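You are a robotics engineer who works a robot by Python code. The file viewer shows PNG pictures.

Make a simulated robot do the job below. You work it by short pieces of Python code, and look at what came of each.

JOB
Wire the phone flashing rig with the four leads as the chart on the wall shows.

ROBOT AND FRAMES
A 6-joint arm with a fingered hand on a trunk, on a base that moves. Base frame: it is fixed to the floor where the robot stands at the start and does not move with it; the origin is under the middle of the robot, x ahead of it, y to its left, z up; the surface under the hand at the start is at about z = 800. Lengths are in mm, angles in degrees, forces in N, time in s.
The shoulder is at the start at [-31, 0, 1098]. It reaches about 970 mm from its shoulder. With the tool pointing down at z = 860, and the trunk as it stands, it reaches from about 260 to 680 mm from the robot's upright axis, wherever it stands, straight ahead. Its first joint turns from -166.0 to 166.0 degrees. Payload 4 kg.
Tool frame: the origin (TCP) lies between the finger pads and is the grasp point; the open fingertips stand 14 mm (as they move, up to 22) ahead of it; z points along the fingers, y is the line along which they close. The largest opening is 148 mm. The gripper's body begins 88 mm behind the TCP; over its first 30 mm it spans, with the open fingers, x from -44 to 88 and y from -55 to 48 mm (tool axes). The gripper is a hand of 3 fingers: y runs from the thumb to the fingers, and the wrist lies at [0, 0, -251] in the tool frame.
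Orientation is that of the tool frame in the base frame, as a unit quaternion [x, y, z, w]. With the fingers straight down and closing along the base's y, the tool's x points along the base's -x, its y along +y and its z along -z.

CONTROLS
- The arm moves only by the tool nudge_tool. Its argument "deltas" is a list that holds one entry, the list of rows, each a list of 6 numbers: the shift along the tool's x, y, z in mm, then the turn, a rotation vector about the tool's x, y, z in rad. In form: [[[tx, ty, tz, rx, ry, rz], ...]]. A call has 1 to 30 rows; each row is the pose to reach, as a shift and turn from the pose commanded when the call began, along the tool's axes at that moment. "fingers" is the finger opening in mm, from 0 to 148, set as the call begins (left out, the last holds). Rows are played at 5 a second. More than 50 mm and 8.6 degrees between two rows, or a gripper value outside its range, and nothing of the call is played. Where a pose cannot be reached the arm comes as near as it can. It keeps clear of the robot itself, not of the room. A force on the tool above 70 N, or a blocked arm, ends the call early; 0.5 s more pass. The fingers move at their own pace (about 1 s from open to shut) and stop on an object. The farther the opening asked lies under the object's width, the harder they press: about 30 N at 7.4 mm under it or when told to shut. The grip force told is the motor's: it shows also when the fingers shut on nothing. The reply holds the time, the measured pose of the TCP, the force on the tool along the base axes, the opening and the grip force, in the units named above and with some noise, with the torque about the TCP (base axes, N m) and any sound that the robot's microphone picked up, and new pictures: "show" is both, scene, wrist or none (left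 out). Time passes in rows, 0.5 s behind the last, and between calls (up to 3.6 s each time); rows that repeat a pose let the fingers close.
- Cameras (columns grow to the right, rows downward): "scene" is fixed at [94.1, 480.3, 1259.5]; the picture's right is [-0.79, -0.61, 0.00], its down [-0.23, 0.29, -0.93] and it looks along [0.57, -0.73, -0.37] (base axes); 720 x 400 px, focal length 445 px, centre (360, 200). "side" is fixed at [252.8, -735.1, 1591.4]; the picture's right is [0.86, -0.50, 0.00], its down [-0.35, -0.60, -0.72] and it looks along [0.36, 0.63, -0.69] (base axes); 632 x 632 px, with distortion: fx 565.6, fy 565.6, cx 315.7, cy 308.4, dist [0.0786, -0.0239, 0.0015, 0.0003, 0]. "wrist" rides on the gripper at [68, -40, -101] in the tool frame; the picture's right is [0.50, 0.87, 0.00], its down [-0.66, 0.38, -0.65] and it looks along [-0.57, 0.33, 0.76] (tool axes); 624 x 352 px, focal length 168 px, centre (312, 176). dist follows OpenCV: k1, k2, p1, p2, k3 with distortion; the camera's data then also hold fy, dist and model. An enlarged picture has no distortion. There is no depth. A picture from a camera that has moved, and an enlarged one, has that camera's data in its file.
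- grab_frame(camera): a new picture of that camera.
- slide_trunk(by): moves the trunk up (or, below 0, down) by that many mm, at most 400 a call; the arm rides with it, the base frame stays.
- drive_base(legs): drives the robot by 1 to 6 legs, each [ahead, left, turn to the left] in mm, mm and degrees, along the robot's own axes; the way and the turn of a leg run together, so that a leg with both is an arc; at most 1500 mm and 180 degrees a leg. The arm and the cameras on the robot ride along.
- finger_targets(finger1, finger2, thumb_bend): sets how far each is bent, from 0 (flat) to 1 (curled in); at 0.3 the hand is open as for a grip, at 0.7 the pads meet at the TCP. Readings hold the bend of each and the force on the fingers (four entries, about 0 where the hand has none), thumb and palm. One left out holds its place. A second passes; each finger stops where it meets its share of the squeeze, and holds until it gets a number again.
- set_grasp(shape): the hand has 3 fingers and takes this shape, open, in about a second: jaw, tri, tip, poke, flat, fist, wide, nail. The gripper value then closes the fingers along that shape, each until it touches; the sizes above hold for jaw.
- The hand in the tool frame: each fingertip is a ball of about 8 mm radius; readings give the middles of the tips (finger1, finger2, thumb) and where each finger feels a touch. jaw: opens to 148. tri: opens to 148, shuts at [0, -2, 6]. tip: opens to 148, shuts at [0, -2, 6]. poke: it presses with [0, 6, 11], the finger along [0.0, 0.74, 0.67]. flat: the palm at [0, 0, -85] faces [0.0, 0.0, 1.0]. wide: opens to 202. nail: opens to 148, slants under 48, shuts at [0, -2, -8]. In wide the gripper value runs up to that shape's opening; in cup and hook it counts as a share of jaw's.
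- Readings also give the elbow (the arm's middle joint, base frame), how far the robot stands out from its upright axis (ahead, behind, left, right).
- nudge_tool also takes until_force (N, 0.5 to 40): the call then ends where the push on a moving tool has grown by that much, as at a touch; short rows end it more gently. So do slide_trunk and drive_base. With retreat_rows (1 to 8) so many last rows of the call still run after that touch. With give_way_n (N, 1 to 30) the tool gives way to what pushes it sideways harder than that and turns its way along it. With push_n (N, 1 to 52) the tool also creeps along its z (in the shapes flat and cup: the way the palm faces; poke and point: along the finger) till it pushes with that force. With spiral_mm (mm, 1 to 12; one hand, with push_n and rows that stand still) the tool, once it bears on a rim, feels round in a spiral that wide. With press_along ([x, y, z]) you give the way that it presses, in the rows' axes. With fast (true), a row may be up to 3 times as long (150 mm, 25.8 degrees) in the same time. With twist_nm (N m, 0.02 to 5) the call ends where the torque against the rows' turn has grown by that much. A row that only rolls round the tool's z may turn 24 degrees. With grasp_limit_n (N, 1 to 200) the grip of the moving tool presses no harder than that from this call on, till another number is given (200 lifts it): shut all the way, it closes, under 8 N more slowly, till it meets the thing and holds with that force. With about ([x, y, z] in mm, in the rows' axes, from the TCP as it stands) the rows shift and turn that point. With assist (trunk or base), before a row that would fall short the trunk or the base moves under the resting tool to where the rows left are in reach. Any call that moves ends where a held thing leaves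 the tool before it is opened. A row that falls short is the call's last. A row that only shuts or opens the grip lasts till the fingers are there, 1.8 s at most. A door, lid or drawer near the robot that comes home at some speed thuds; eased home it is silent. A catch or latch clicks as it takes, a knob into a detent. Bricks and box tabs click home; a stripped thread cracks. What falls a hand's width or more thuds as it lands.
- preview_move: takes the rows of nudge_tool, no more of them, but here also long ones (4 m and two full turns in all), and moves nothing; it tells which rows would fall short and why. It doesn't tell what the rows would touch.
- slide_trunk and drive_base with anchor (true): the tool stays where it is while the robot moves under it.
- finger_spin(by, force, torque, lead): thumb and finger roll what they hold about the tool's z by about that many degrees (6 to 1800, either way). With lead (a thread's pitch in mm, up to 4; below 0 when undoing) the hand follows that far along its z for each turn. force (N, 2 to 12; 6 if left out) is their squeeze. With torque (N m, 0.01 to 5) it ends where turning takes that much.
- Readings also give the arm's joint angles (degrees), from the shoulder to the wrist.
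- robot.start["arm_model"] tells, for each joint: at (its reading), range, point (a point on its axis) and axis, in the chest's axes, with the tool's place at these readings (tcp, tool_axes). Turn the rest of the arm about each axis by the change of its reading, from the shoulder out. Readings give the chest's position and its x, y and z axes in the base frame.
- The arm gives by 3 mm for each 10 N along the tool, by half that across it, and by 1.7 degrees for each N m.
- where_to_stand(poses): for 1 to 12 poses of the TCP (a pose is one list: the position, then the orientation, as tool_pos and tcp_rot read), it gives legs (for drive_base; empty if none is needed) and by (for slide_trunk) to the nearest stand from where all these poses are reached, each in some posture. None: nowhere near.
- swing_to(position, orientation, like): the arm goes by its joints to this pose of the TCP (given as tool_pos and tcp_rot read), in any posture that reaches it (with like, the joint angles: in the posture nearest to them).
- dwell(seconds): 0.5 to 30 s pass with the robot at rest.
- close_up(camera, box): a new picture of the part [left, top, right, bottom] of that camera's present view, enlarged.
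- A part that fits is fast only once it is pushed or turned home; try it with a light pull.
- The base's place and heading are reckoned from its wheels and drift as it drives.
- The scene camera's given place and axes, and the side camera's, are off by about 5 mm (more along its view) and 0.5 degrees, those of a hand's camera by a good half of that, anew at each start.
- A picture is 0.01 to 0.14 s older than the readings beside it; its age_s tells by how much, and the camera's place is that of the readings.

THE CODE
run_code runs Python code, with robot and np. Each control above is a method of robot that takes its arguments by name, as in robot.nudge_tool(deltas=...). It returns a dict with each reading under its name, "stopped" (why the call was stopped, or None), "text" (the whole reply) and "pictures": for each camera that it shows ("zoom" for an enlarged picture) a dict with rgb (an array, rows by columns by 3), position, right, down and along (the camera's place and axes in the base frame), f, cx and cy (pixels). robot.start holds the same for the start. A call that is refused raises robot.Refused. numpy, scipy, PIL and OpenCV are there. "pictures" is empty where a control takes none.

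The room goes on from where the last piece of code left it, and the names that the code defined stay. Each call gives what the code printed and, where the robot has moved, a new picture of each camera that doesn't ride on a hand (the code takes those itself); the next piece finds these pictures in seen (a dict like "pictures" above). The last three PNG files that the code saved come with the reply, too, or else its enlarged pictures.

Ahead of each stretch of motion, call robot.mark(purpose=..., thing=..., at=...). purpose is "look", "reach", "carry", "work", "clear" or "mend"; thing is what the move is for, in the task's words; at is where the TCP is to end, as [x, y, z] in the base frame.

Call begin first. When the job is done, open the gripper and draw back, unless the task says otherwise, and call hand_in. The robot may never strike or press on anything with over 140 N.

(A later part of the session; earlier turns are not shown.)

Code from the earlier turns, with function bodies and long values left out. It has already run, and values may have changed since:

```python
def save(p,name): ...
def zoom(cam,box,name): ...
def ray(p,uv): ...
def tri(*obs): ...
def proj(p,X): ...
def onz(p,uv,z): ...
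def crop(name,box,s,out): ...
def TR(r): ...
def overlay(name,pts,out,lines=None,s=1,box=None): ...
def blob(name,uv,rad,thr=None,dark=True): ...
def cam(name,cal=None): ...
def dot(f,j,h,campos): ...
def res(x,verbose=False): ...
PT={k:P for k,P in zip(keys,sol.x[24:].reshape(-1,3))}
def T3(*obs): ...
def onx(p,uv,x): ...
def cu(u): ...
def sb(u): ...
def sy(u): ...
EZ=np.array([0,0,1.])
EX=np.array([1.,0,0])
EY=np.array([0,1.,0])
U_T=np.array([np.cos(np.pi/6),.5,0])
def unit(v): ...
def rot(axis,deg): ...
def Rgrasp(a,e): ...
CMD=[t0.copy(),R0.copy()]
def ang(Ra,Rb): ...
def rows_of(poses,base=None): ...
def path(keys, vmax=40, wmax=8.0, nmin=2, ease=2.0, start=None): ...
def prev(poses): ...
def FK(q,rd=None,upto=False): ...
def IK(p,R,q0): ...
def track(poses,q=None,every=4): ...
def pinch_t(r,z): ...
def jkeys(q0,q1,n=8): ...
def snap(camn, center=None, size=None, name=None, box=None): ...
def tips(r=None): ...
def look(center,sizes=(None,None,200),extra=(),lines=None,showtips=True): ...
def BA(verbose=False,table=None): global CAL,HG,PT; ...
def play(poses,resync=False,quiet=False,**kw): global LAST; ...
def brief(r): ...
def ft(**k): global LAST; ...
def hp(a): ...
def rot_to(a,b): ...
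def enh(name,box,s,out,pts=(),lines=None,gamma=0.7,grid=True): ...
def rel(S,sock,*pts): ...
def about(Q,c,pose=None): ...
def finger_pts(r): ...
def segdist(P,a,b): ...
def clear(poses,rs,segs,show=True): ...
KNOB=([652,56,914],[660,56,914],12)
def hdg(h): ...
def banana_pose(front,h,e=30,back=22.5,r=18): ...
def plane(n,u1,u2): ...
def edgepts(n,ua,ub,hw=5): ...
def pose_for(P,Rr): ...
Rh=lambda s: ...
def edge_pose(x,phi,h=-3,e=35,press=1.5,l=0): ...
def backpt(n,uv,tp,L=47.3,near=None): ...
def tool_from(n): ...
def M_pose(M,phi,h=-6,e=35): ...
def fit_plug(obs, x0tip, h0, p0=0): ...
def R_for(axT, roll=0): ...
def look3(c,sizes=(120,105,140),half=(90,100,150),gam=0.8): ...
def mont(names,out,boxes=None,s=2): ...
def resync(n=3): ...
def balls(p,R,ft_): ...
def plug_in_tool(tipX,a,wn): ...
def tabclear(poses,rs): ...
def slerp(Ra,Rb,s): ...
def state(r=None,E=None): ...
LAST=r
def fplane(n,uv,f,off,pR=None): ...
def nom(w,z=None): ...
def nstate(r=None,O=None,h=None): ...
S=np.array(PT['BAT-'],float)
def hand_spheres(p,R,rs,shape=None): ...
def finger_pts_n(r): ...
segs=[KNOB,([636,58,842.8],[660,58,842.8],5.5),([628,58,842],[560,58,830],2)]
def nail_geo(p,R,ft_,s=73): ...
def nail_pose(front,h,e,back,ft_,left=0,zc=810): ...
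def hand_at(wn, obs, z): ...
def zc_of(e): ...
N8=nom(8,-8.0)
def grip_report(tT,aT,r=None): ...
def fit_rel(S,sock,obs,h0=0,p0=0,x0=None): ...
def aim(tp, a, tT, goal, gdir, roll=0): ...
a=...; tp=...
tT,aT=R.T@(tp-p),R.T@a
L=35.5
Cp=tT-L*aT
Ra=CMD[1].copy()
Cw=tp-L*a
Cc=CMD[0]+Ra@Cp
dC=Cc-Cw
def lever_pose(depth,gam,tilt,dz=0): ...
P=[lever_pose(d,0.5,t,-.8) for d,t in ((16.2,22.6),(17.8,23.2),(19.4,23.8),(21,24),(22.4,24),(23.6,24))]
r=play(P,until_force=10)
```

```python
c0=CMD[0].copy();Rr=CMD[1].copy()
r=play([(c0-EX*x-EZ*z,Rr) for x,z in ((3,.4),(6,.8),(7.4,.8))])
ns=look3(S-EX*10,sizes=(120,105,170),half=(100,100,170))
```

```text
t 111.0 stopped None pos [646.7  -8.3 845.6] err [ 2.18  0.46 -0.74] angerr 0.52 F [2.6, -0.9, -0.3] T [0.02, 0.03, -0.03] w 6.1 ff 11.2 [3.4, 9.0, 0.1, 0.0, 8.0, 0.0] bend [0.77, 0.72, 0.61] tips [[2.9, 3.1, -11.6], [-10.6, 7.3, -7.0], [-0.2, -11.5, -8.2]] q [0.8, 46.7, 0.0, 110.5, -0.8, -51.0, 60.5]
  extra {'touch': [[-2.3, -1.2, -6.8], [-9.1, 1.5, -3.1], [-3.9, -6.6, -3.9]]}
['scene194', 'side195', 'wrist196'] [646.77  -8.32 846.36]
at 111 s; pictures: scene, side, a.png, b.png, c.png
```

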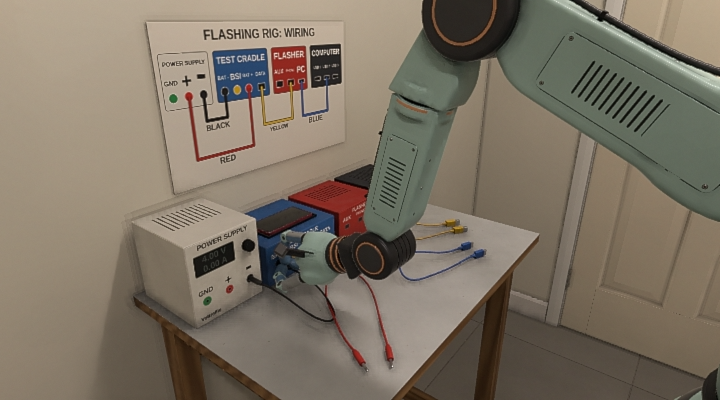

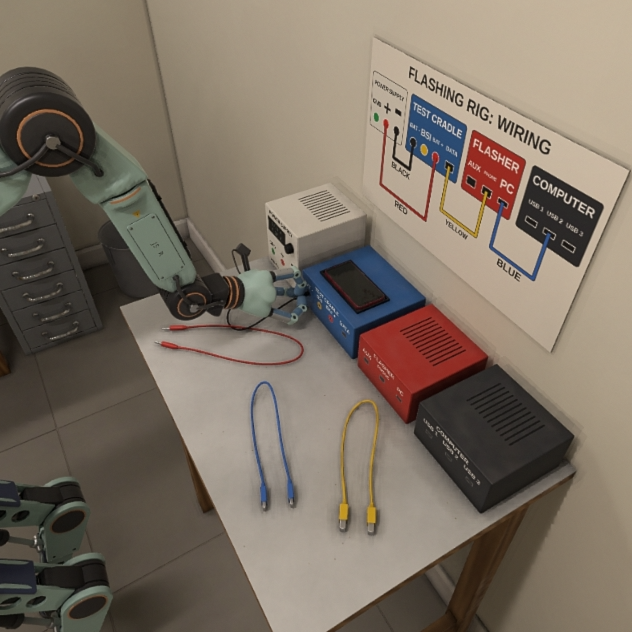

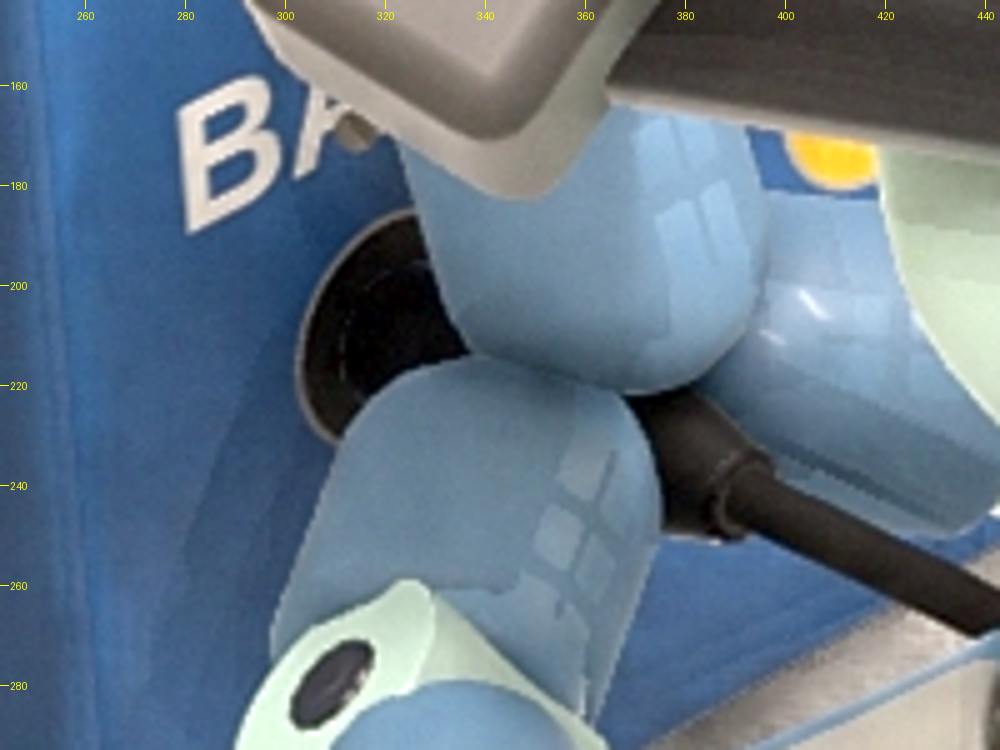

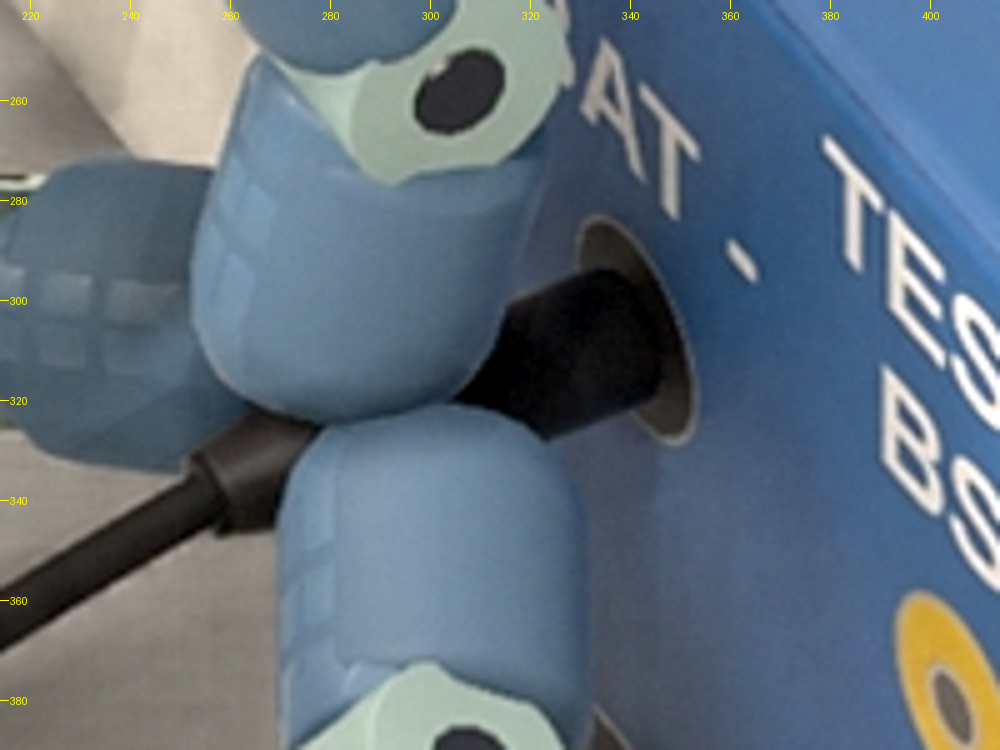

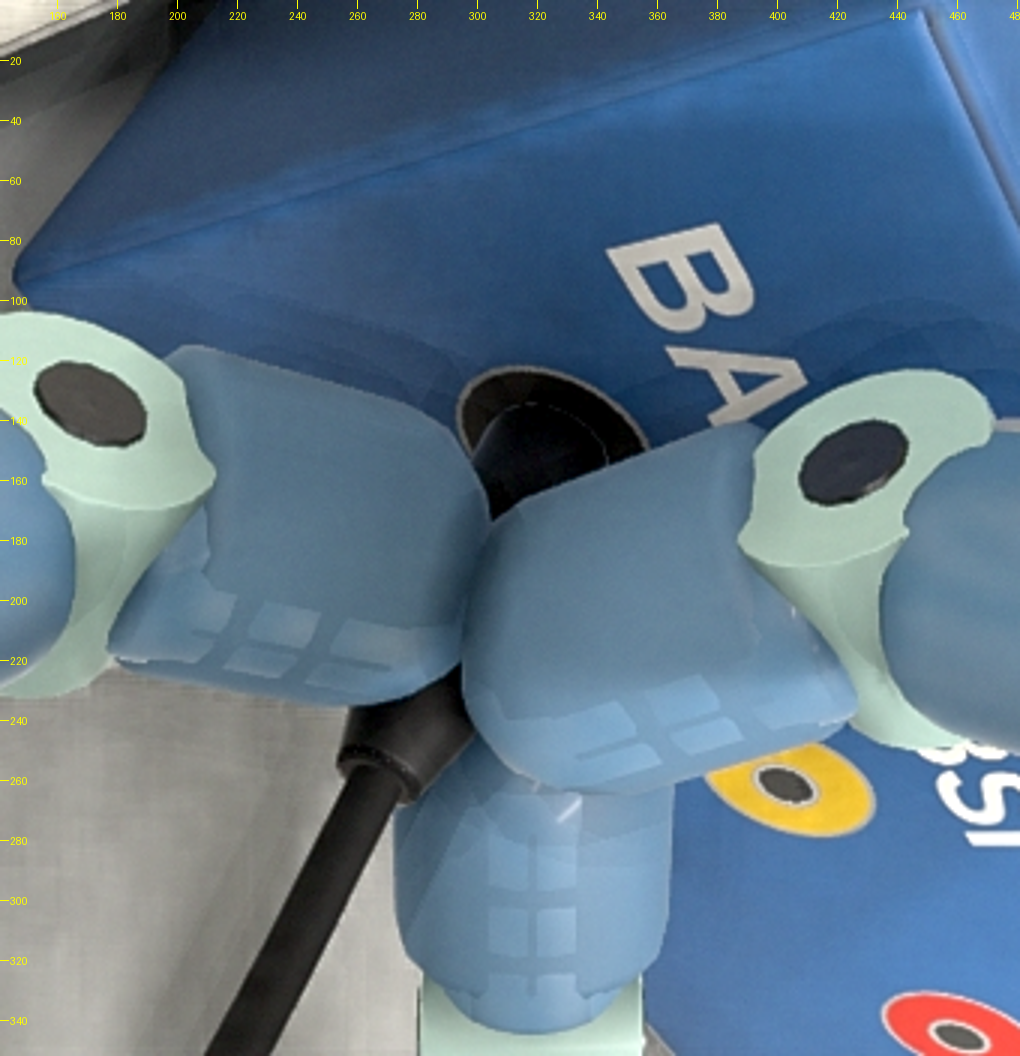

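```python
n1=snap('side',[405,55,805],105);enh(n1,(130,170,500,460),3,'a.png')
n2=snap('scene',[405,55,805],120);enh(n2,(180,40,560,360),3,'b.png')
n3=snap('side',[500,-10,805],300);enh(n3,(0,100,632,560),2,'c.png');print(n1,n2,n3)
```

```text
side197 scene198 side199
at 111 s; pictures: a.png, b.png, c.png
```

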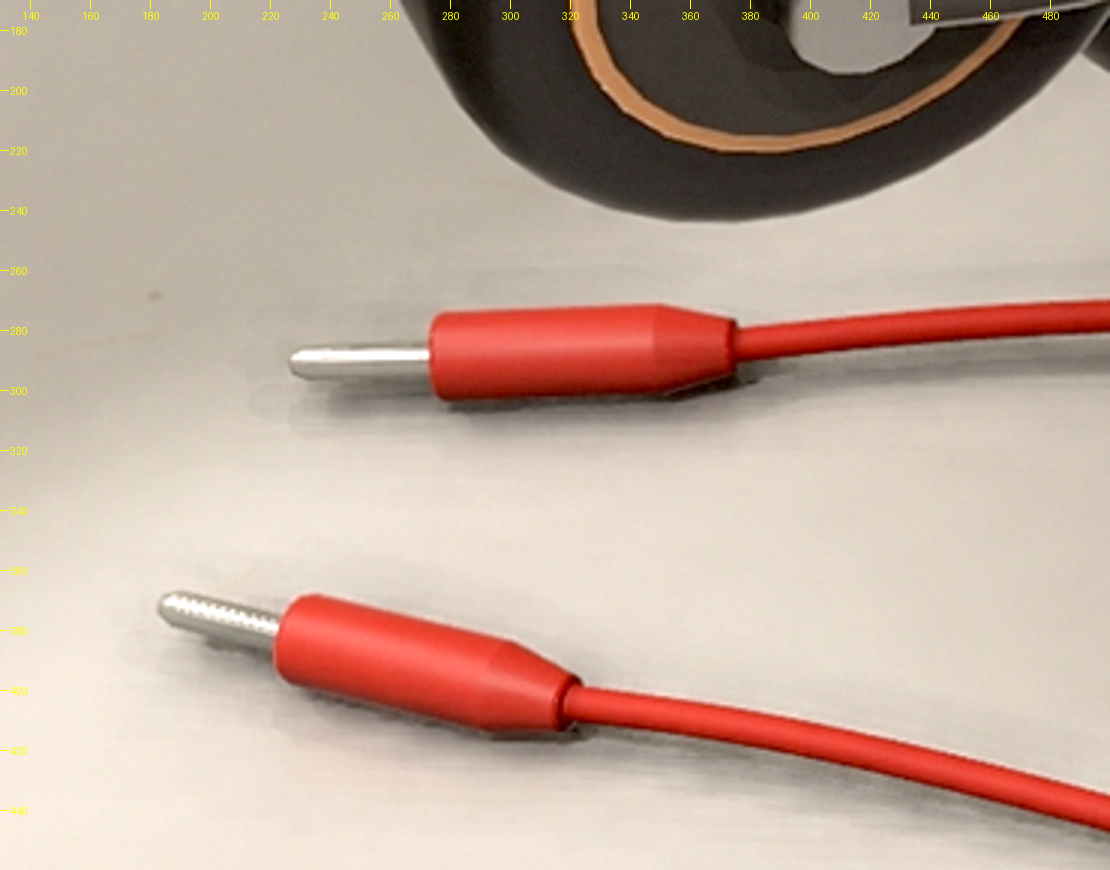

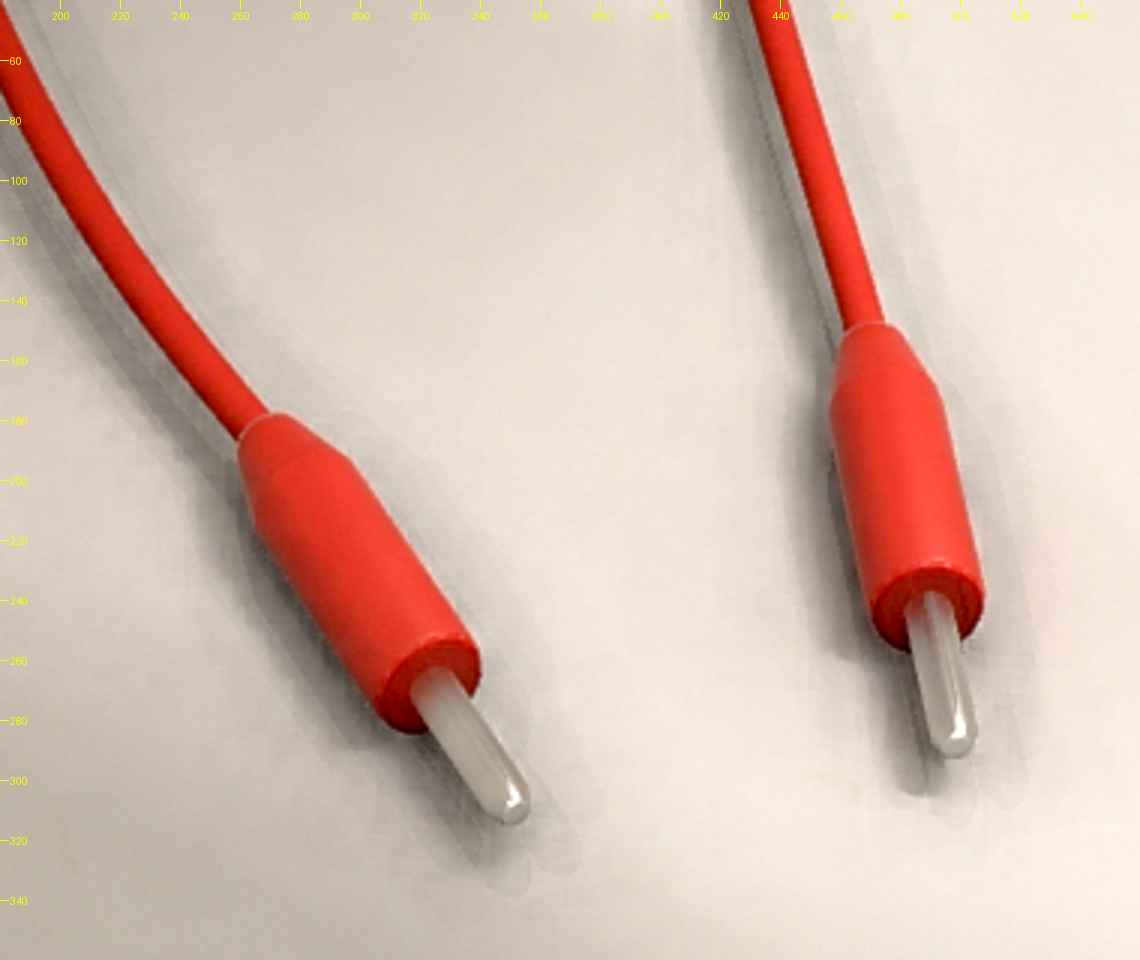

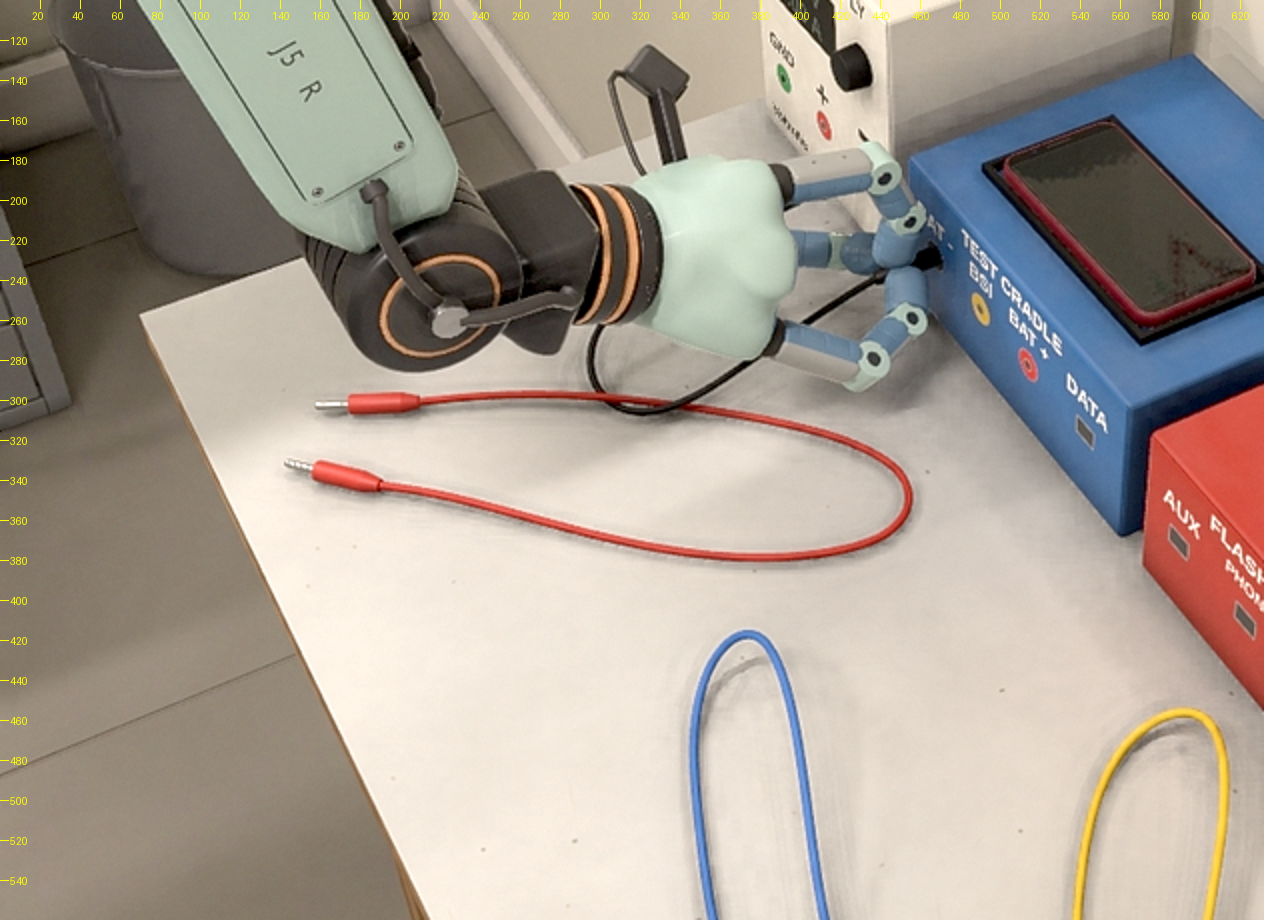

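```python
tA,aA=fit_plug([('side197',(226.5,291),0),('side197',(274.5,288.5),15),('side197',(375,285),47.3),('scene198',(350.5,311),0),('scene198',(322.5,268),15),('scene198',(268,187),47.3)],np.array([380,80,805.7]),155)
tB_,aB_=fit_plug([('side197',(183,371),0),('side197',(228,382),15),('side197',(320.5,405),47.3),('scene198',(498.5,289),0),('scene198',(489,242),15),('scene198',(469,156),47.3)],np.array([360,50,805.7]),135)
print([onz(cam('side199'),u,803).round(0) for u in [(303,300),(320,305),(342,304),(420,320),(454,347),(380,378),(280,362)]])
frA=tA-15*aA;hA=hp(aA)[0]
N17=nom(17,-8.4)
pA,RA,PA=nail_pose(frA,hA,53,25.5,N17,zc=zc_of(53));print(pA)
q=np.array(LAST['joint angles'])
poses=[(CMD[0]+(pA+EZ*40-CMD[0])*s+EZ*60*np.sin(np.pi*s),Rgrasp(hdg(hA*s),25+28*min(1,2.5*s))) for s in np.linspace(0,1,21)]
q1=track(poses,every=2)
```

```text
tip [384.43  80.76 805.63] heading/pitch [152.67   0.  ] res [ 1.66 -1.58  0.55 -0.81  0.84 -1.01  0.83 -0.22  1.5   1.9   0.62  0.09]
tip [360.66  53.16 805.7 ] heading/pitch [132.68   0.36] res [ 2.1  -0.47 -0.01 -1.04  0.69 -1.39  0.96 -1.09  0.72  2.28  1.1   0.36]
[array([501.,  19., 803.]), array([512.,   5., 803.]), array([530.,  -4., 803.]), array([583., -58., 803.]), array([ 593., -102.,  803.]), array([ 520., -102.,  803.]), array([453., -41., 803.])]
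[408.67  68.23 808.95]
0 [644.52  -8.76 846.34] [  1.07  46.68   0.   110.82  -1.31 -51.39  60.52] 0.0
2 [620.93  -1.06 865.15] [  7.1   40.32   0.   112.93 -29.54 -42.27  71.46] 0.0
4 [597.35   6.64 882.13] [ 11.23  36.06   0.   110.48 -63.16 -36.84  89.85] 0.0
6 [573.76  14.34 895.67] [ 12.92  33.84   0.   105.58 -95.73 -38.34 108.77] 0.0
8 [550.18  22.04 904.45] [  12.36   32.96    0.    100.31 -119.72  -43.92  119.5 ] 0.0
10 [526.6   29.74 907.65] [  12.78   34.25    0.     96.85 -128.16  -53.08  113.93] 0.0
12 [503.01  37.43 904.97] [  12.04   36.22    0.     93.23 -135.66  -60.88  107.42] 0.0
14 [479.43  45.13 896.71] [  10.25   38.52    0.     90.02 -142.7   -67.02  100.28] 0.0
16 [455.84  52.83 883.7 ] [   7.57   40.85    0.     87.67 -149.58  -71.33   92.75] 0.0
18 [432.26  60.53 867.23] [   4.14   42.97    0.     86.51 -156.45  -73.71   85.11] 0.0
20 [408.67  68.23 848.95] [   0.09   44.67    0.     86.73 -163.35  -74.19   77.69] 0.0
at 111 s; pictures: none, as the robot has not moved
```

```python
CMD[0]=CMD[0]+np.array([0.8,0,-0.2])
hH=149.5
N18=nom(18,-8.4)
pA,RA,PA=nail_pose(frA,hA,53,25.5,N18,zc=zc_of(53))
RA=rot(EZ,hH-hA)@RA;pA=PA+rot(EZ,hH-hA)@(pA-PA)
p0,Ra=CMD
k1=(p0+np.array([0.3,0,0]),Ra);k2=(p0+np.array([-16,0,3]),Ra);k3=(p0+np.array([-36,0,28]),Rgrasp(hdg(6),33))
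P1=[k1]+path([k2,k3],vmax=24,wmax=7,start=k1,ease=1.5)
K=[(np.array([570,10,892.]),Rgrasp(hdg(35),46)),(np.array([520,35,893.]),Rgrasp(hdg(70),53)),(np.array([465,55,877.]),Rgrasp(hdg(105),53)),(np.array([420,66,846.]),Rgrasp(hdg(138),53)),(pA+EZ*12,RA)]
P2=path(K,vmax=40,wmax=8.3,start=P1[-1],ease=2)
segs=[KNOB,([636,58,842.8],[660,58,842.8],5.5),([628,58,842],[560,58,830],2),([636,-9.6,842.8],[660,-9.6,842.8],5.5),([628,-9.6,842],[560,-9,826],2)]
print(len(P1),len(P2));clear(P1+P2[:6],[17]*3,segs);prev(P1+P2+[(pA,RA)]);track(P1+P2+[(pA,RA)],every=3)
```

```text
5 20
[645.62  -8.76 846.14] [45.22 20.76  3.54  2.95  7.26  1.3  24.51]
[638.67  -8.76 846.75] [46.9  23.86  3.74  5.12  6.2   8.25 25.12]
[622.46  -8.76 853.02] [50.37 34.48  9.95 16.95  9.35 23.83 32.19]
[611.62  -8.76 867.56] [50.41 47.74 28.07 30.84 22.31 36.81 48.48]
[609.32  -8.76 874.14] [50.52 52.61 35.72 36.06 28.66 52.75 55.71]
[606.93  -7.65 875.8 ] [50.06 55.84 37.75 38.26 30.37 54.59 57.58]
[599.66  -4.24 880.66] [49.34 65.42 42.66 45.03 35.68 60.13 63.18]
[589.69   0.49 886.37] [50.07 75.72 49.62 54.03 42.51 47.91 70.14]
[579.39   5.44 890.44] [52.68 84.04 56.33 62.44 47.94 56.92 75.73]
[568.79  10.59 892.05] [57.14 87.56 62.94 68.66 50.74 66.79 78.92]
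[557.85  16.18 892.44] [64.81 92.32 66.57 72.64 51.96 78.7  79.77]
every row is in reach
fingertips at the last pose, as now bent (base frame): [[412.0, 69.0, 823.0], [422.0, 75.0, 812.0], [412.0, 56.0, 813.0]]
0 [645.62  -8.76 846.14] [  1.06  46.91   0.   110.62  -1.28 -51.72  60.46] 0.0
3 [611.62  -8.76 867.56] [  3.48  38.99   0.   116.91 -10.69 -43.58  63.81] 0.0
6 [599.66  -4.24 880.66] [  6.43  34.99   0.   116.87 -27.9  -36.3   71.4 ] 0.0
9 [568.79  10.59 892.05] [ 11.24  31.64   0.   111.45 -81.05 -32.28 102.8 ] 0.0
12 [535.    28.05 892.91] [  12.59   32.59    0.    105.31 -112.08  -42.3   111.54] 0.0
15 [497.73  43.93 889.34] [  11.77   35.07    0.     99.29 -129.68  -54.12  107.28] 0.0
18 [459.59  56.5  874.64] [   9.14   38.89    0.     94.14 -141.96  -63.64   96.94] 0.0
21 [425.6   64.61 852.34] [   4.62   42.99    0.     89.88 -153.76  -69.69   85.88] 0.0
24 [408.86  68.97 821.1 ] [   0.74   47.39    0.     86.91 -161.48  -70.99   78.25] 0.0
25 [408.86  68.97 809.1 ] [   0.74   48.78    0.     86.46 -161.37  -70.1    77.94] 0.0
at 111 s; pictures: scene, side
```

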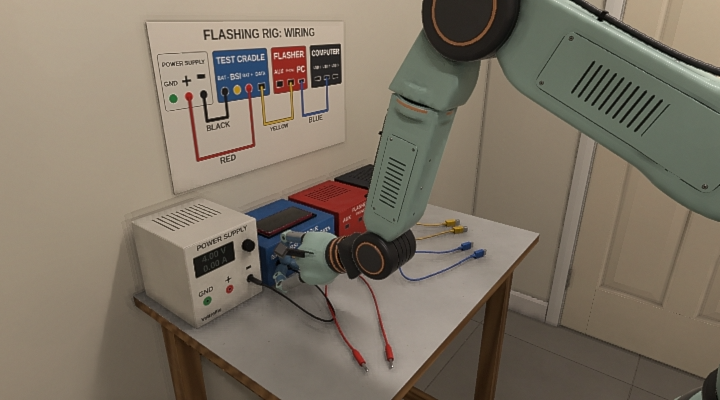

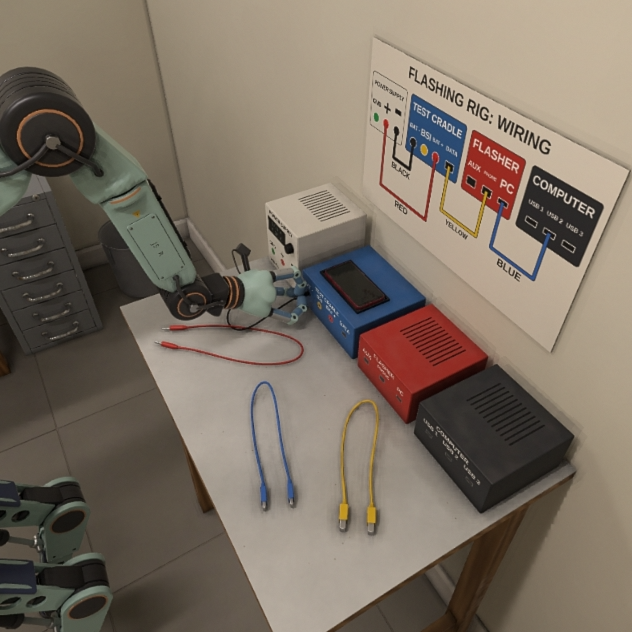

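```python
robot.mark(purpose='clear',thing='black lead, plug in the cradle BAT- socket',at=list(map(float,k3[0])))
r=play(P1,fingers=16)
if not r['stopped']:
    robot.mark(purpose='reach',thing='red lead, first plug',at=list(map(float,pA)))
    r=play(P2,fingers=19.2)
ns=look3(PA,sizes=(120,105,170),half=(130,130,190))
```

```text
t 113.2 stopped None pos [609.5  -8.3 874.4] err [0.18 0.46 0.26] angerr 0.50 F [1.2, 0.3, 0.0] T [0.01, 0.0, 0.01] w 15.2 ff 0.1 [0.0, 0.1, 0.0, 0.0, 0.0, 0.1] bend [0.71, 0.71, 0.59] tips [[13.7, 7.7, -7.6], [-14.2, 7.8, -8.2], [-0.2, -16.5, -8.4]] q [3.7, 37.0, 0.0, 117.1, -12.9, -39.9, 65.0]
t 117.6 stopped None pos [409.2  70.3 822.7] err [0.34 1.33 1.6 ] angerr 0.53 F [-0.7, 0.2, -0.3] T [0.0, -0.06, -0.02] w 18.8 ff 0.1 [0.0, 0.0, 0.0, 0.0, 0.0, 0.0] bend [0.7, 0.7, 0.58] tips [[14.7, 8.7, -7.6], [-15.5, 8.4, -8.5], [-0.6, -17.7, -7.5]] q [0.8, 47.5, 0.0, 86.5, -161.4, -71.8, 78.2]
['scene200', 'side201', 'wrist202'] [410.25  70.11 823.16]
at 118 s; pictures: scene, side, a.png, b.png, c.png
```

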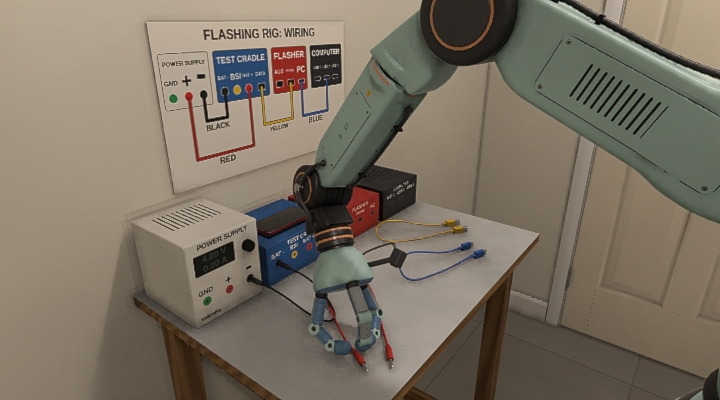

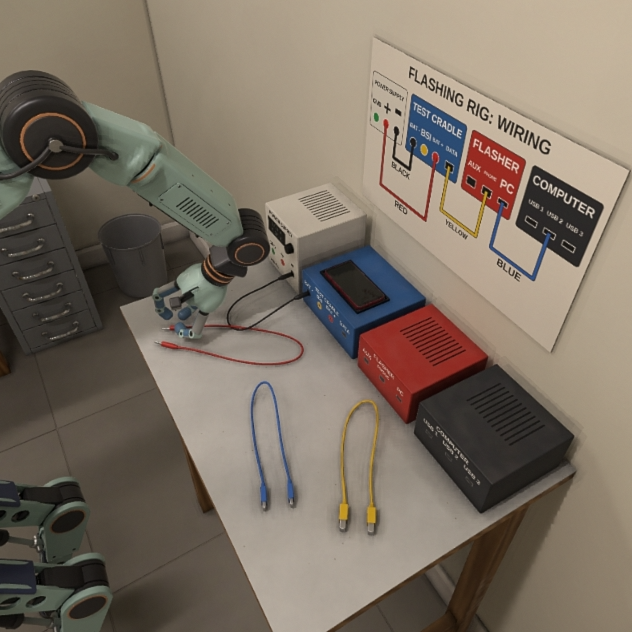

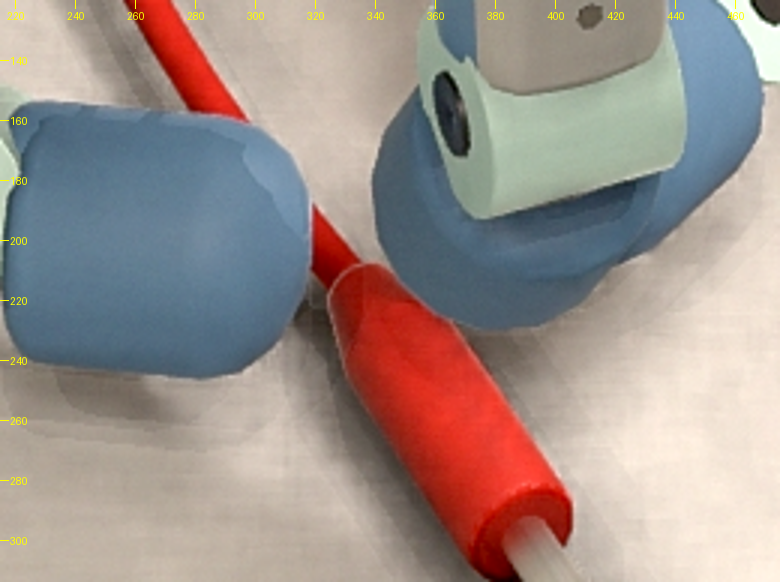

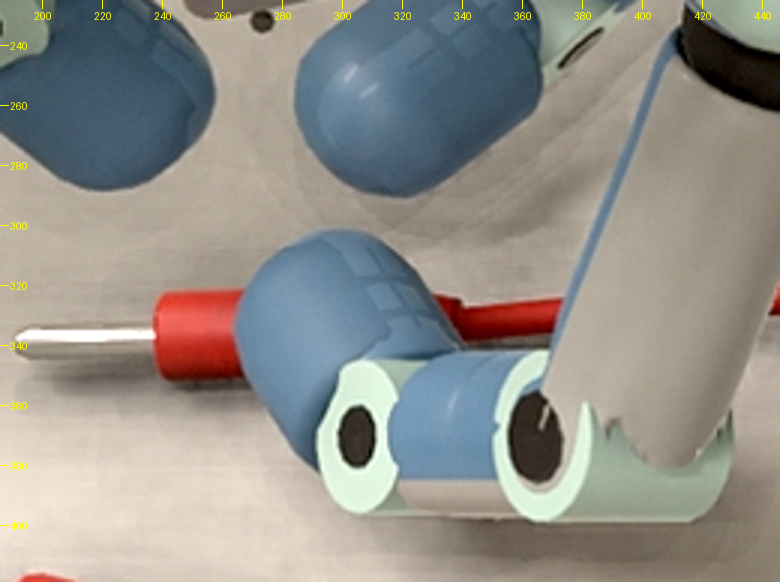

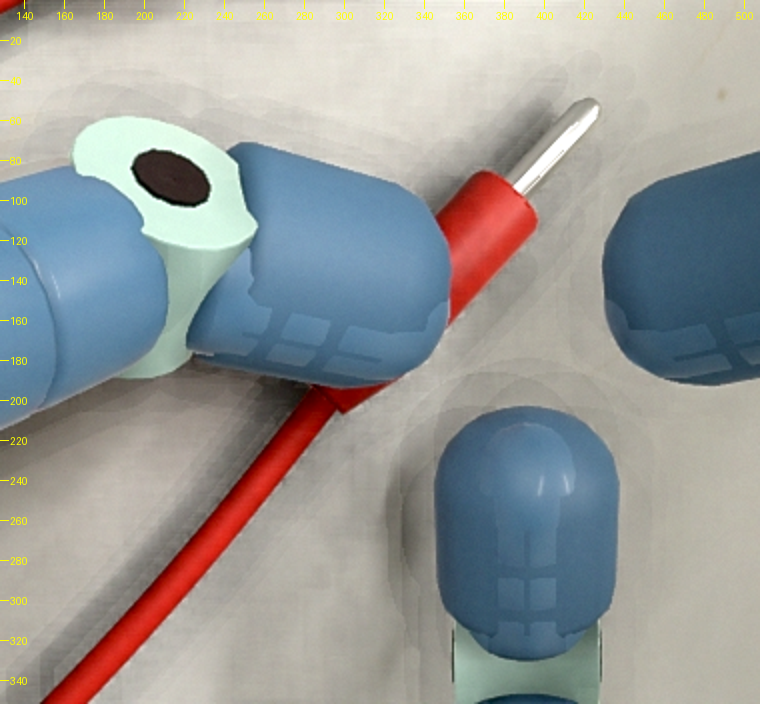

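```python
hs=hand_at('wrist202',[((425,50.5),tA),((291,199),tA-47.3*aA)],822.7);print(hs,CMD[0],pA)
p,R=tool_from('wrist202');pt=hs.mean(0)
g=nail_geo(pt,R,LAST['fingertips'])
overlay(cam('scene200'),[list(x['ball'])+[10] for x in g],'a.png',s=3,box=(200,100,500,320))
overlay(cam('side201'),[list(x['ball'])+[10] for x in g],'b.png',s=3,box=(180,200,460,420))
d=pt-pA;print('along %.1f left %.1f'%(d@hdg(hA),d@hdg(hA+90)))
```

```text
[[410.15  70.45 822.7 ]
 [410.16  69.63 822.7 ]] [408.86  68.97 821.1 ] [408.86  68.97 809.1 ]
along -0.7 left -1.5
at 118 s; pictures: a.png, b.png
```

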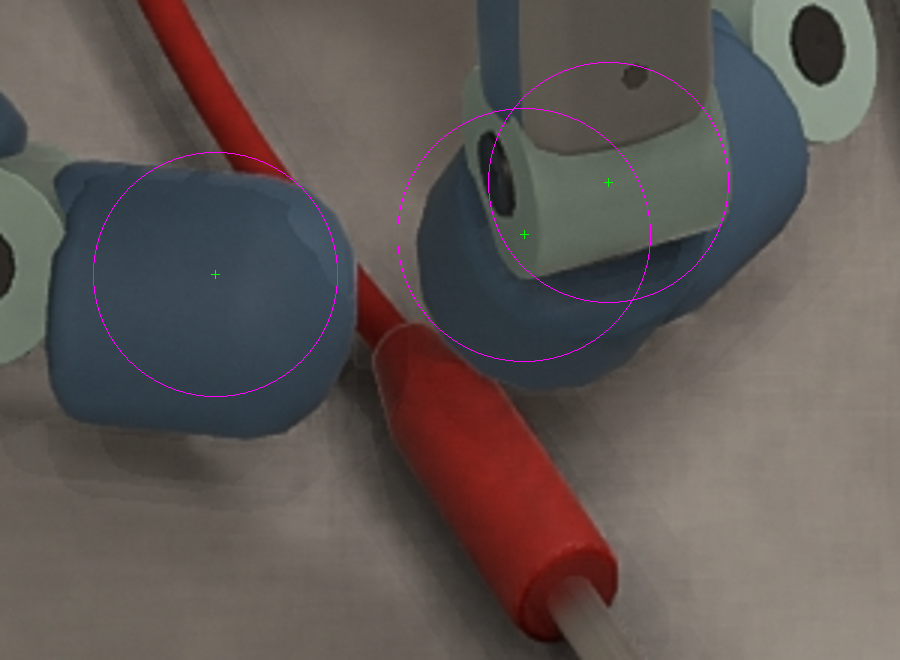

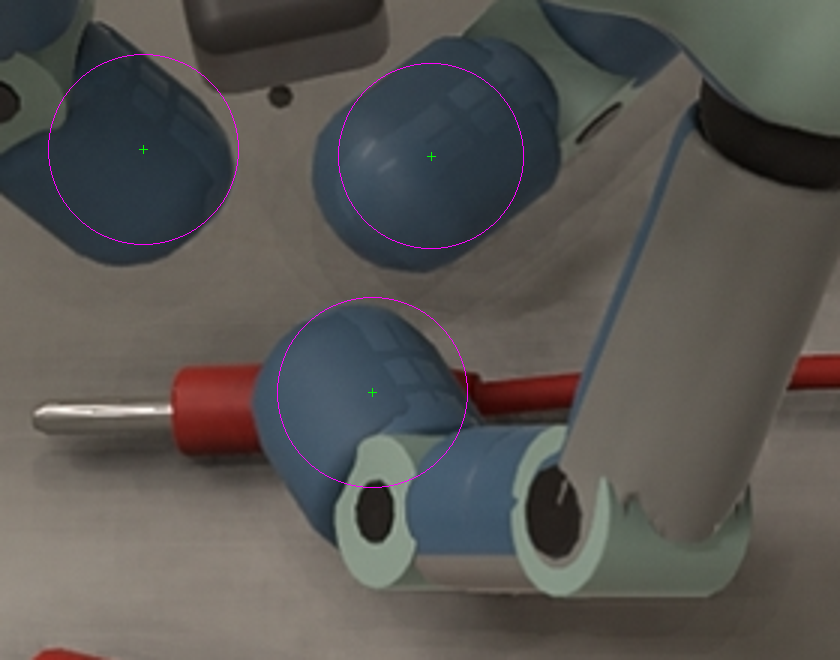

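```python
def pick_pose(fr,h,hH,e,back,dz):
    p,R,P=nail_pose(fr,h,e,back,N8,zc=zc_of(e)+dz);Q=rot(EZ,hH-h);return P+Q@(p-P),Q@R,P
off=np.array([408.86,68.97,821.1])-(pt+hdg(hA+90)*1.1+hdg(hA)*0.8-EZ*0.4)   # commanded minus true
pG,RG,PA=pick_pose(frA,hA,hH,55,24.8,-0.6);pG=pG+off;print(pG,off)
P=path([(pG+EZ*3.5,RG)],vmax=6,ease=1.2)+[(pG+EZ*1.3,RG),(pG,RG)]
r=play(P,until_force=8);frB=frA;hB=hA;nstate()
ok=all(c is None or (TR(r)[0]+TR(r)[1]@np.array(c))[2]<803 for c in r.get('touch',[]))
if ok:
    r=play([(pG-EZ*0.4,RG),(pG-EZ*0.4,RG)],fingers=5.5,grasp_limit_n=16);nstate()
ns=look3(PA,sizes=(120,105,170),half=(130,130,190))
```

```text
[410.17  67.65 805.36] [-0.08 -0.46 -1.2 ]
t 119.0 stopped None pos [409.7  68.8 808.8] err [-0.47  1.15  3.44] angerr 0.42 F [-0.3, -0.7, 5.1] T [-0.1, -0.08, -0.07] w 18.8 ff 0.1 [0.0, 2.3, 0.0, 0.0, 3.5, 0.0] bend [0.7, 0.7, 0.58] tips [[14.7, 8.7, -7.6], [-15.5, 8.4, -8.5], [-0.1, -17.2, -8.3]] q [0.4, 47.9, 0.0, 87.6, -162.1, -68.1, 78.6]
  extra {'touch': [None, [-37.5, 16.9, -7.2], [-3.6, -41.0, -6.9]]}
0 ball [-1.7, -1.9, 26.9] corner [-3.8, 3.3, 14.8] touch None touch-ball None
1 ball [-27.9, -17.6, 10.0] corner [-22.3, -7.6, 3.2] touch [-38.5, -33.0, 0.4] touch-ball [-10.6 -15.4  -9.6]
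2 ball [-25.5, 16.9, 10.4] corner [-21.0, 6.4, 3.4] touch [-34.4, 34.0, 0.8] touch-ball [-8.9 17.1 -9.6]
t 119.9 stopped None pos [409.5  68.6 806.3] err [-0.67  0.95  1.34] angerr 0.58 F [0.9, -1.1, 2.1] T [-0.1, -0.01, 0.0] w 8.8 ff 15.6 [8.0, 10.8, 0.0, 0.1, 13.9, 0.0] bend [0.78, 0.74, 0.61] tips [[3.8, 2.4, -14.7], [-7.5, 9.0, -9.7], [0.5, -11.9, -8.5]] q [0.3, 48.0, 0.0, 87.7, -162.1, -67.9, 78.6]
  extra {'touch': [[-1.1, -1.2, -9.1], [-4.7, 2.6, -5.3], [-2.1, -6.7, -4.7]]}
0 ball [-16.0, -0.9, 22.9] corner [-18.1, 4.4, 10.9] touch [-19.3, 0.1, 12.6] touch-ball [ -3.3   1.  -10.3]
1 ball [-22.4, -14.1, 12.6] corner [-16.9, -4.1, 5.9] touch [-18.4, -5.0, 8.8] touch-ball [ 4.   9.1 -3.8]
2 ball [-23.1, 12.7, 9.9] corner [-18.7, 2.3, 2.9] touch [-19.5, 4.4, 7.0] touch-ball [ 3.6 -8.3 -2.9]
['scene203', 'side204', 'wrist205'] [410.84  69.37 806.71]
at 120 s; pictures: scene, side, a.png, b.png, c.png
```

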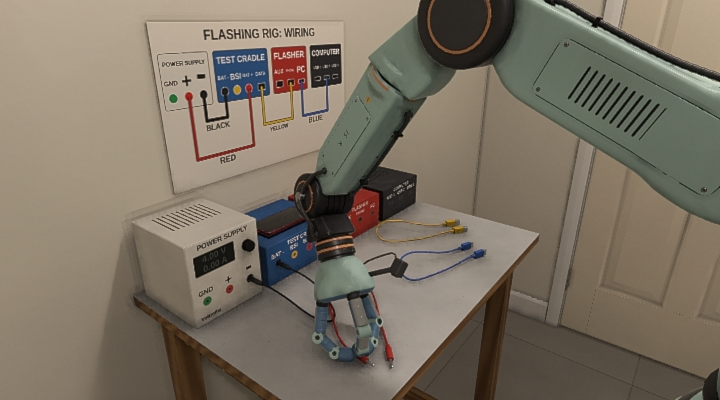

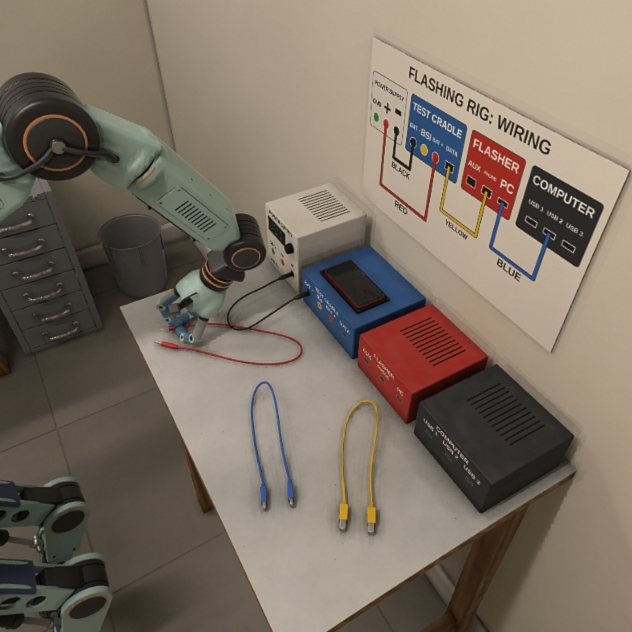

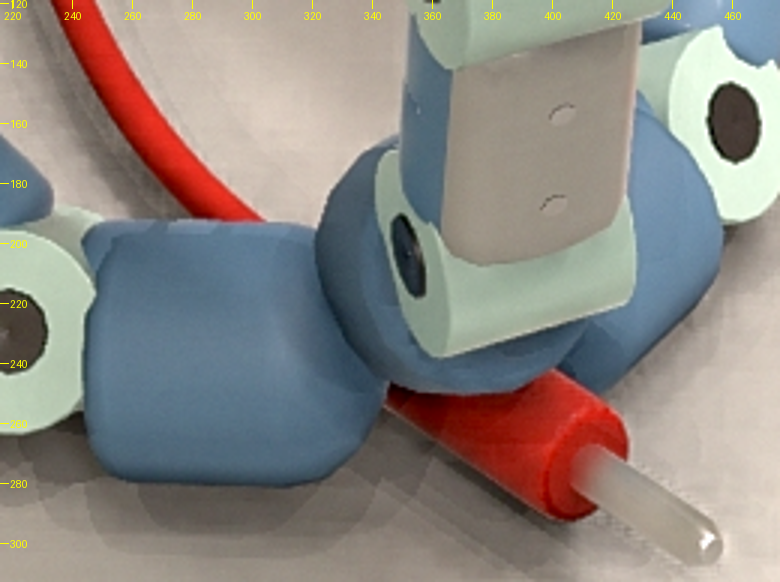

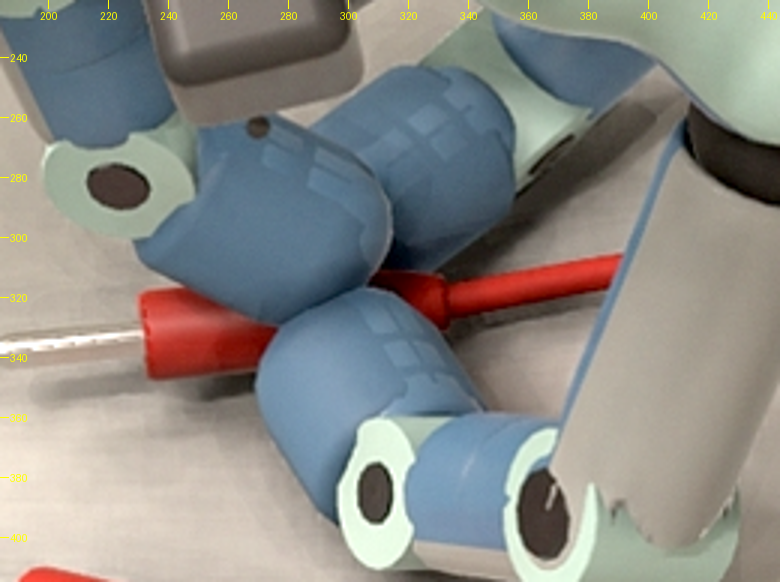

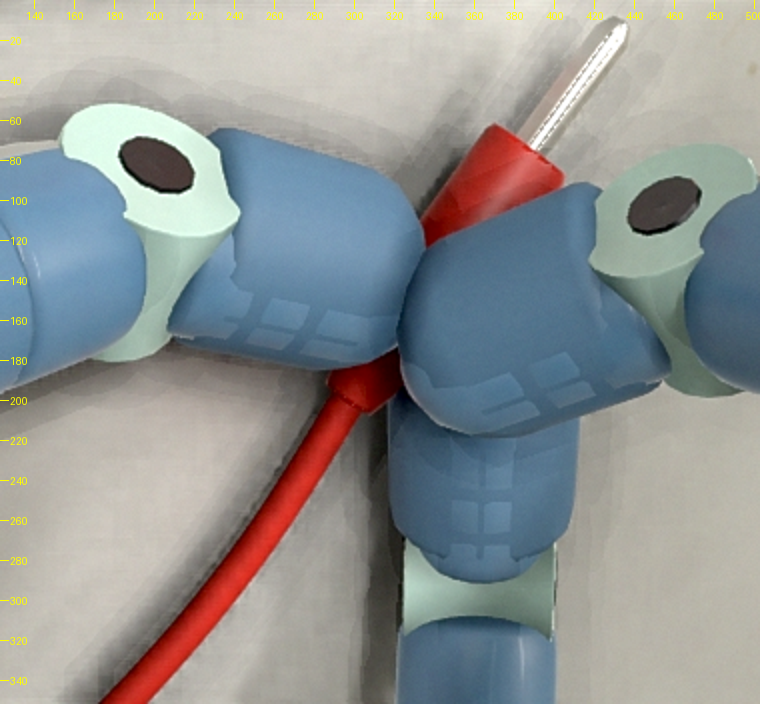

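```python
cs=cam('side204')
tp,a=fit_plug([('scene203',(453,302),0),('scene203',(410,272.5),15),('side204',(233,332.5),15),('side204',(332,320.5),47.3),('wrist205',(434.5,10),0),('wrist205',(386,77),15),('wrist205',(299,197),47.3)],tA,165,5)
p,R=tool_from('wrist205');tT,aT=R.T@(tp-p),R.T@a;print('tip in tool',tT,'axis',aT,'off z %.1f'%np.degrees(np.arccos(aT[2])),'toward',np.degrees(np.arctan2(aT[1],aT[0])))
grip_report(tT,aT)
```

```text
tip [380.4   72.85 812.76] heading/pitch [168.97  10.06] res [-2.41 -2.72 -1.3   2.55 -0.49 -2.04  2.21 -0.99 -1.66 -0.78  1.98 -5.16 -1.45  1.09]
tip in tool [29.07  2.34 11.18] axis [0.91 0.14 0.39] off z 66.9 toward 8.996848354543411
0 ball [-31.1  -5.   15.8] joint [-17.5 -11.5  27.6] c1 [-37.1  -6.4   4. ] c2 [-33.8   2.9   5.4] touch [-35.9  -1.2   6.8]
1 ball [-42.7 -14.    5.4] joint [-58.  -25.5   5. ] c1 [-35.9  -4.5  -0.9] c2 [-30.1 -12.3   1.5] touch [-37.1  -5.5   2.1]
2 ball [-36.4  12.2   6.8] joint [-41.3  30.4  10.8] c1 [-27.3   4.2   1.4] c2 [-36.4   2.7  -2.4] touch [-35.8   4.1   2. ]
at 120 s; pictures: none, as the robot has not moved
```

```python
S=np.array(PT['+'],float)
Cp=tT-36*aT
def axT(e,az): e,az=np.radians([e,az]);return np.array([np.sin(e)*np.cos(az),np.sin(e)*np.sin(az),np.cos(e)])
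aE=axT(67,22);tE=Cp+36*aE
R1=rot(EX,-20)@rot(EY,-16)@R_for(aE,-4)
p1=S+np.array([-17,0,-1])-R1@tE;print(p1,hp(R1[:,2]),hp(R1@aE),'f1 dir',R1@U_T)
p0,Ra=CMD
K=[(p0+np.array([0,1,14]),Ra),(np.array([420,90,850.]),Rgrasp(hdg(128),54)),(np.array([462,120,866.]),Rgrasp(hdg(92),54)),(np.array([525,128,866.]),Rgrasp(hdg(48),54)),(np.array([580,114,850.]),slerp(Rgrasp(hdg(10),53),R1,.45)),(p1,R1)]
P=path(K,vmax=36,wmax=8.2,ease=2)
print(len(P));clear(P[-10:],[6,12.5,12.5],segs);prev(P);track(P,every=2)
```

```text
[614.25  97.13 833.46] [-27.36 -44.93] [ 5.6  15.01] f1 dir [0.77 0.11 0.63]
23
[521.67 127.97 866.  ] [105.05  98.2   46.56 119.35  84.04  99.    57.34]
[531.54 127.78 865.73] [104.38  93.86  44.58 119.02  84.11  99.    56.57]
[540.05 126.69 864.43] [104.49  90.07  42.01 119.77  84.52  98.25  54.46]
[548.03 124.77 862.17] [ 99.98  86.47  38.94 120.62  84.64  89.88  51.33]
[556.33 122.1  859.08] [ 91.41  82.25  35.1  119.15  84.29  81.24  47.31]
[565.78 118.78 855.31] [ 81.85  76.64  30.48 114.4   83.28  71.48  42.57]
[577.24 114.89 850.98] [ 70.96  68.43  25.53 108.23  81.53  59.75  37.26]
[593.23 108.16 844.14] [59.47 53.26 17.66 96.61 76.69 44.05 27.48]
[608.87  99.95 836.19] [49.26 37.02  7.64 83.68 69.78 28.54 16.91]
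[614.25  97.13 833.46] [46.47 31.65  4.37 79.48 67.58 23.18 13.31]
every row is in reach
fingertips at the last pose, as now bent (base frame): [[609.0, 103.0, 846.0], [606.0, 91.0, 842.0], [606.0, 110.0, 832.0]]
0 [410.17  68.12 813.58] [   0.46   47.19    0.     87.97 -161.93  -68.22   78.41] 0.0
2 [414.38  80.12 841.57] [   2.     42.8     0.     91.99 -155.09  -66.82   84.8 ] 0.0
4 [425.39  96.53 854.65] [   3.13   39.52    0.     96.7  -146.11  -61.95   92.09] 0.0
6 [443.93 111.77 863.18] [   3.34   36.72    0.    101.07 -136.82  -55.44   98.99] 0.0
8 [464.86 120.66 866.  ] [   3.06   34.56    0.    105.36 -126.66  -47.73  104.37] 0.0
10 [487.27 124.82 866.  ] [   2.     32.93    0.    109.2  -114.93  -39.33  108.12] 0.0
12 [510.67 127.45 866.  ] [  -0.27   31.72    0.    112.07 -100.89  -30.5   110.13] 0.0
14 [531.54 127.78 865.73] [ -3.91  30.8    0.   114.39 -79.8  -20.72 105.19] 0.0
16 [548.03 124.77 862.17] [ -8.99  30.98   0.   115.71 -30.51 -12.8   71.72] 0.0
18 [565.78 118.78 855.31] [-14.07  33.42   0.   113.38  33.81 -15.48  23.25] 0.0
20 [593.23 108.16 844.14] [-18.48  39.19   0.   105.54  70.28 -26.52  -1.82] 0.0
22 [614.25  97.13 833.46] [-19.83  44.35   0.    98.66  79.9  -34.23  -9.57] 0.0
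at 120 s; pictures: scene, side
```

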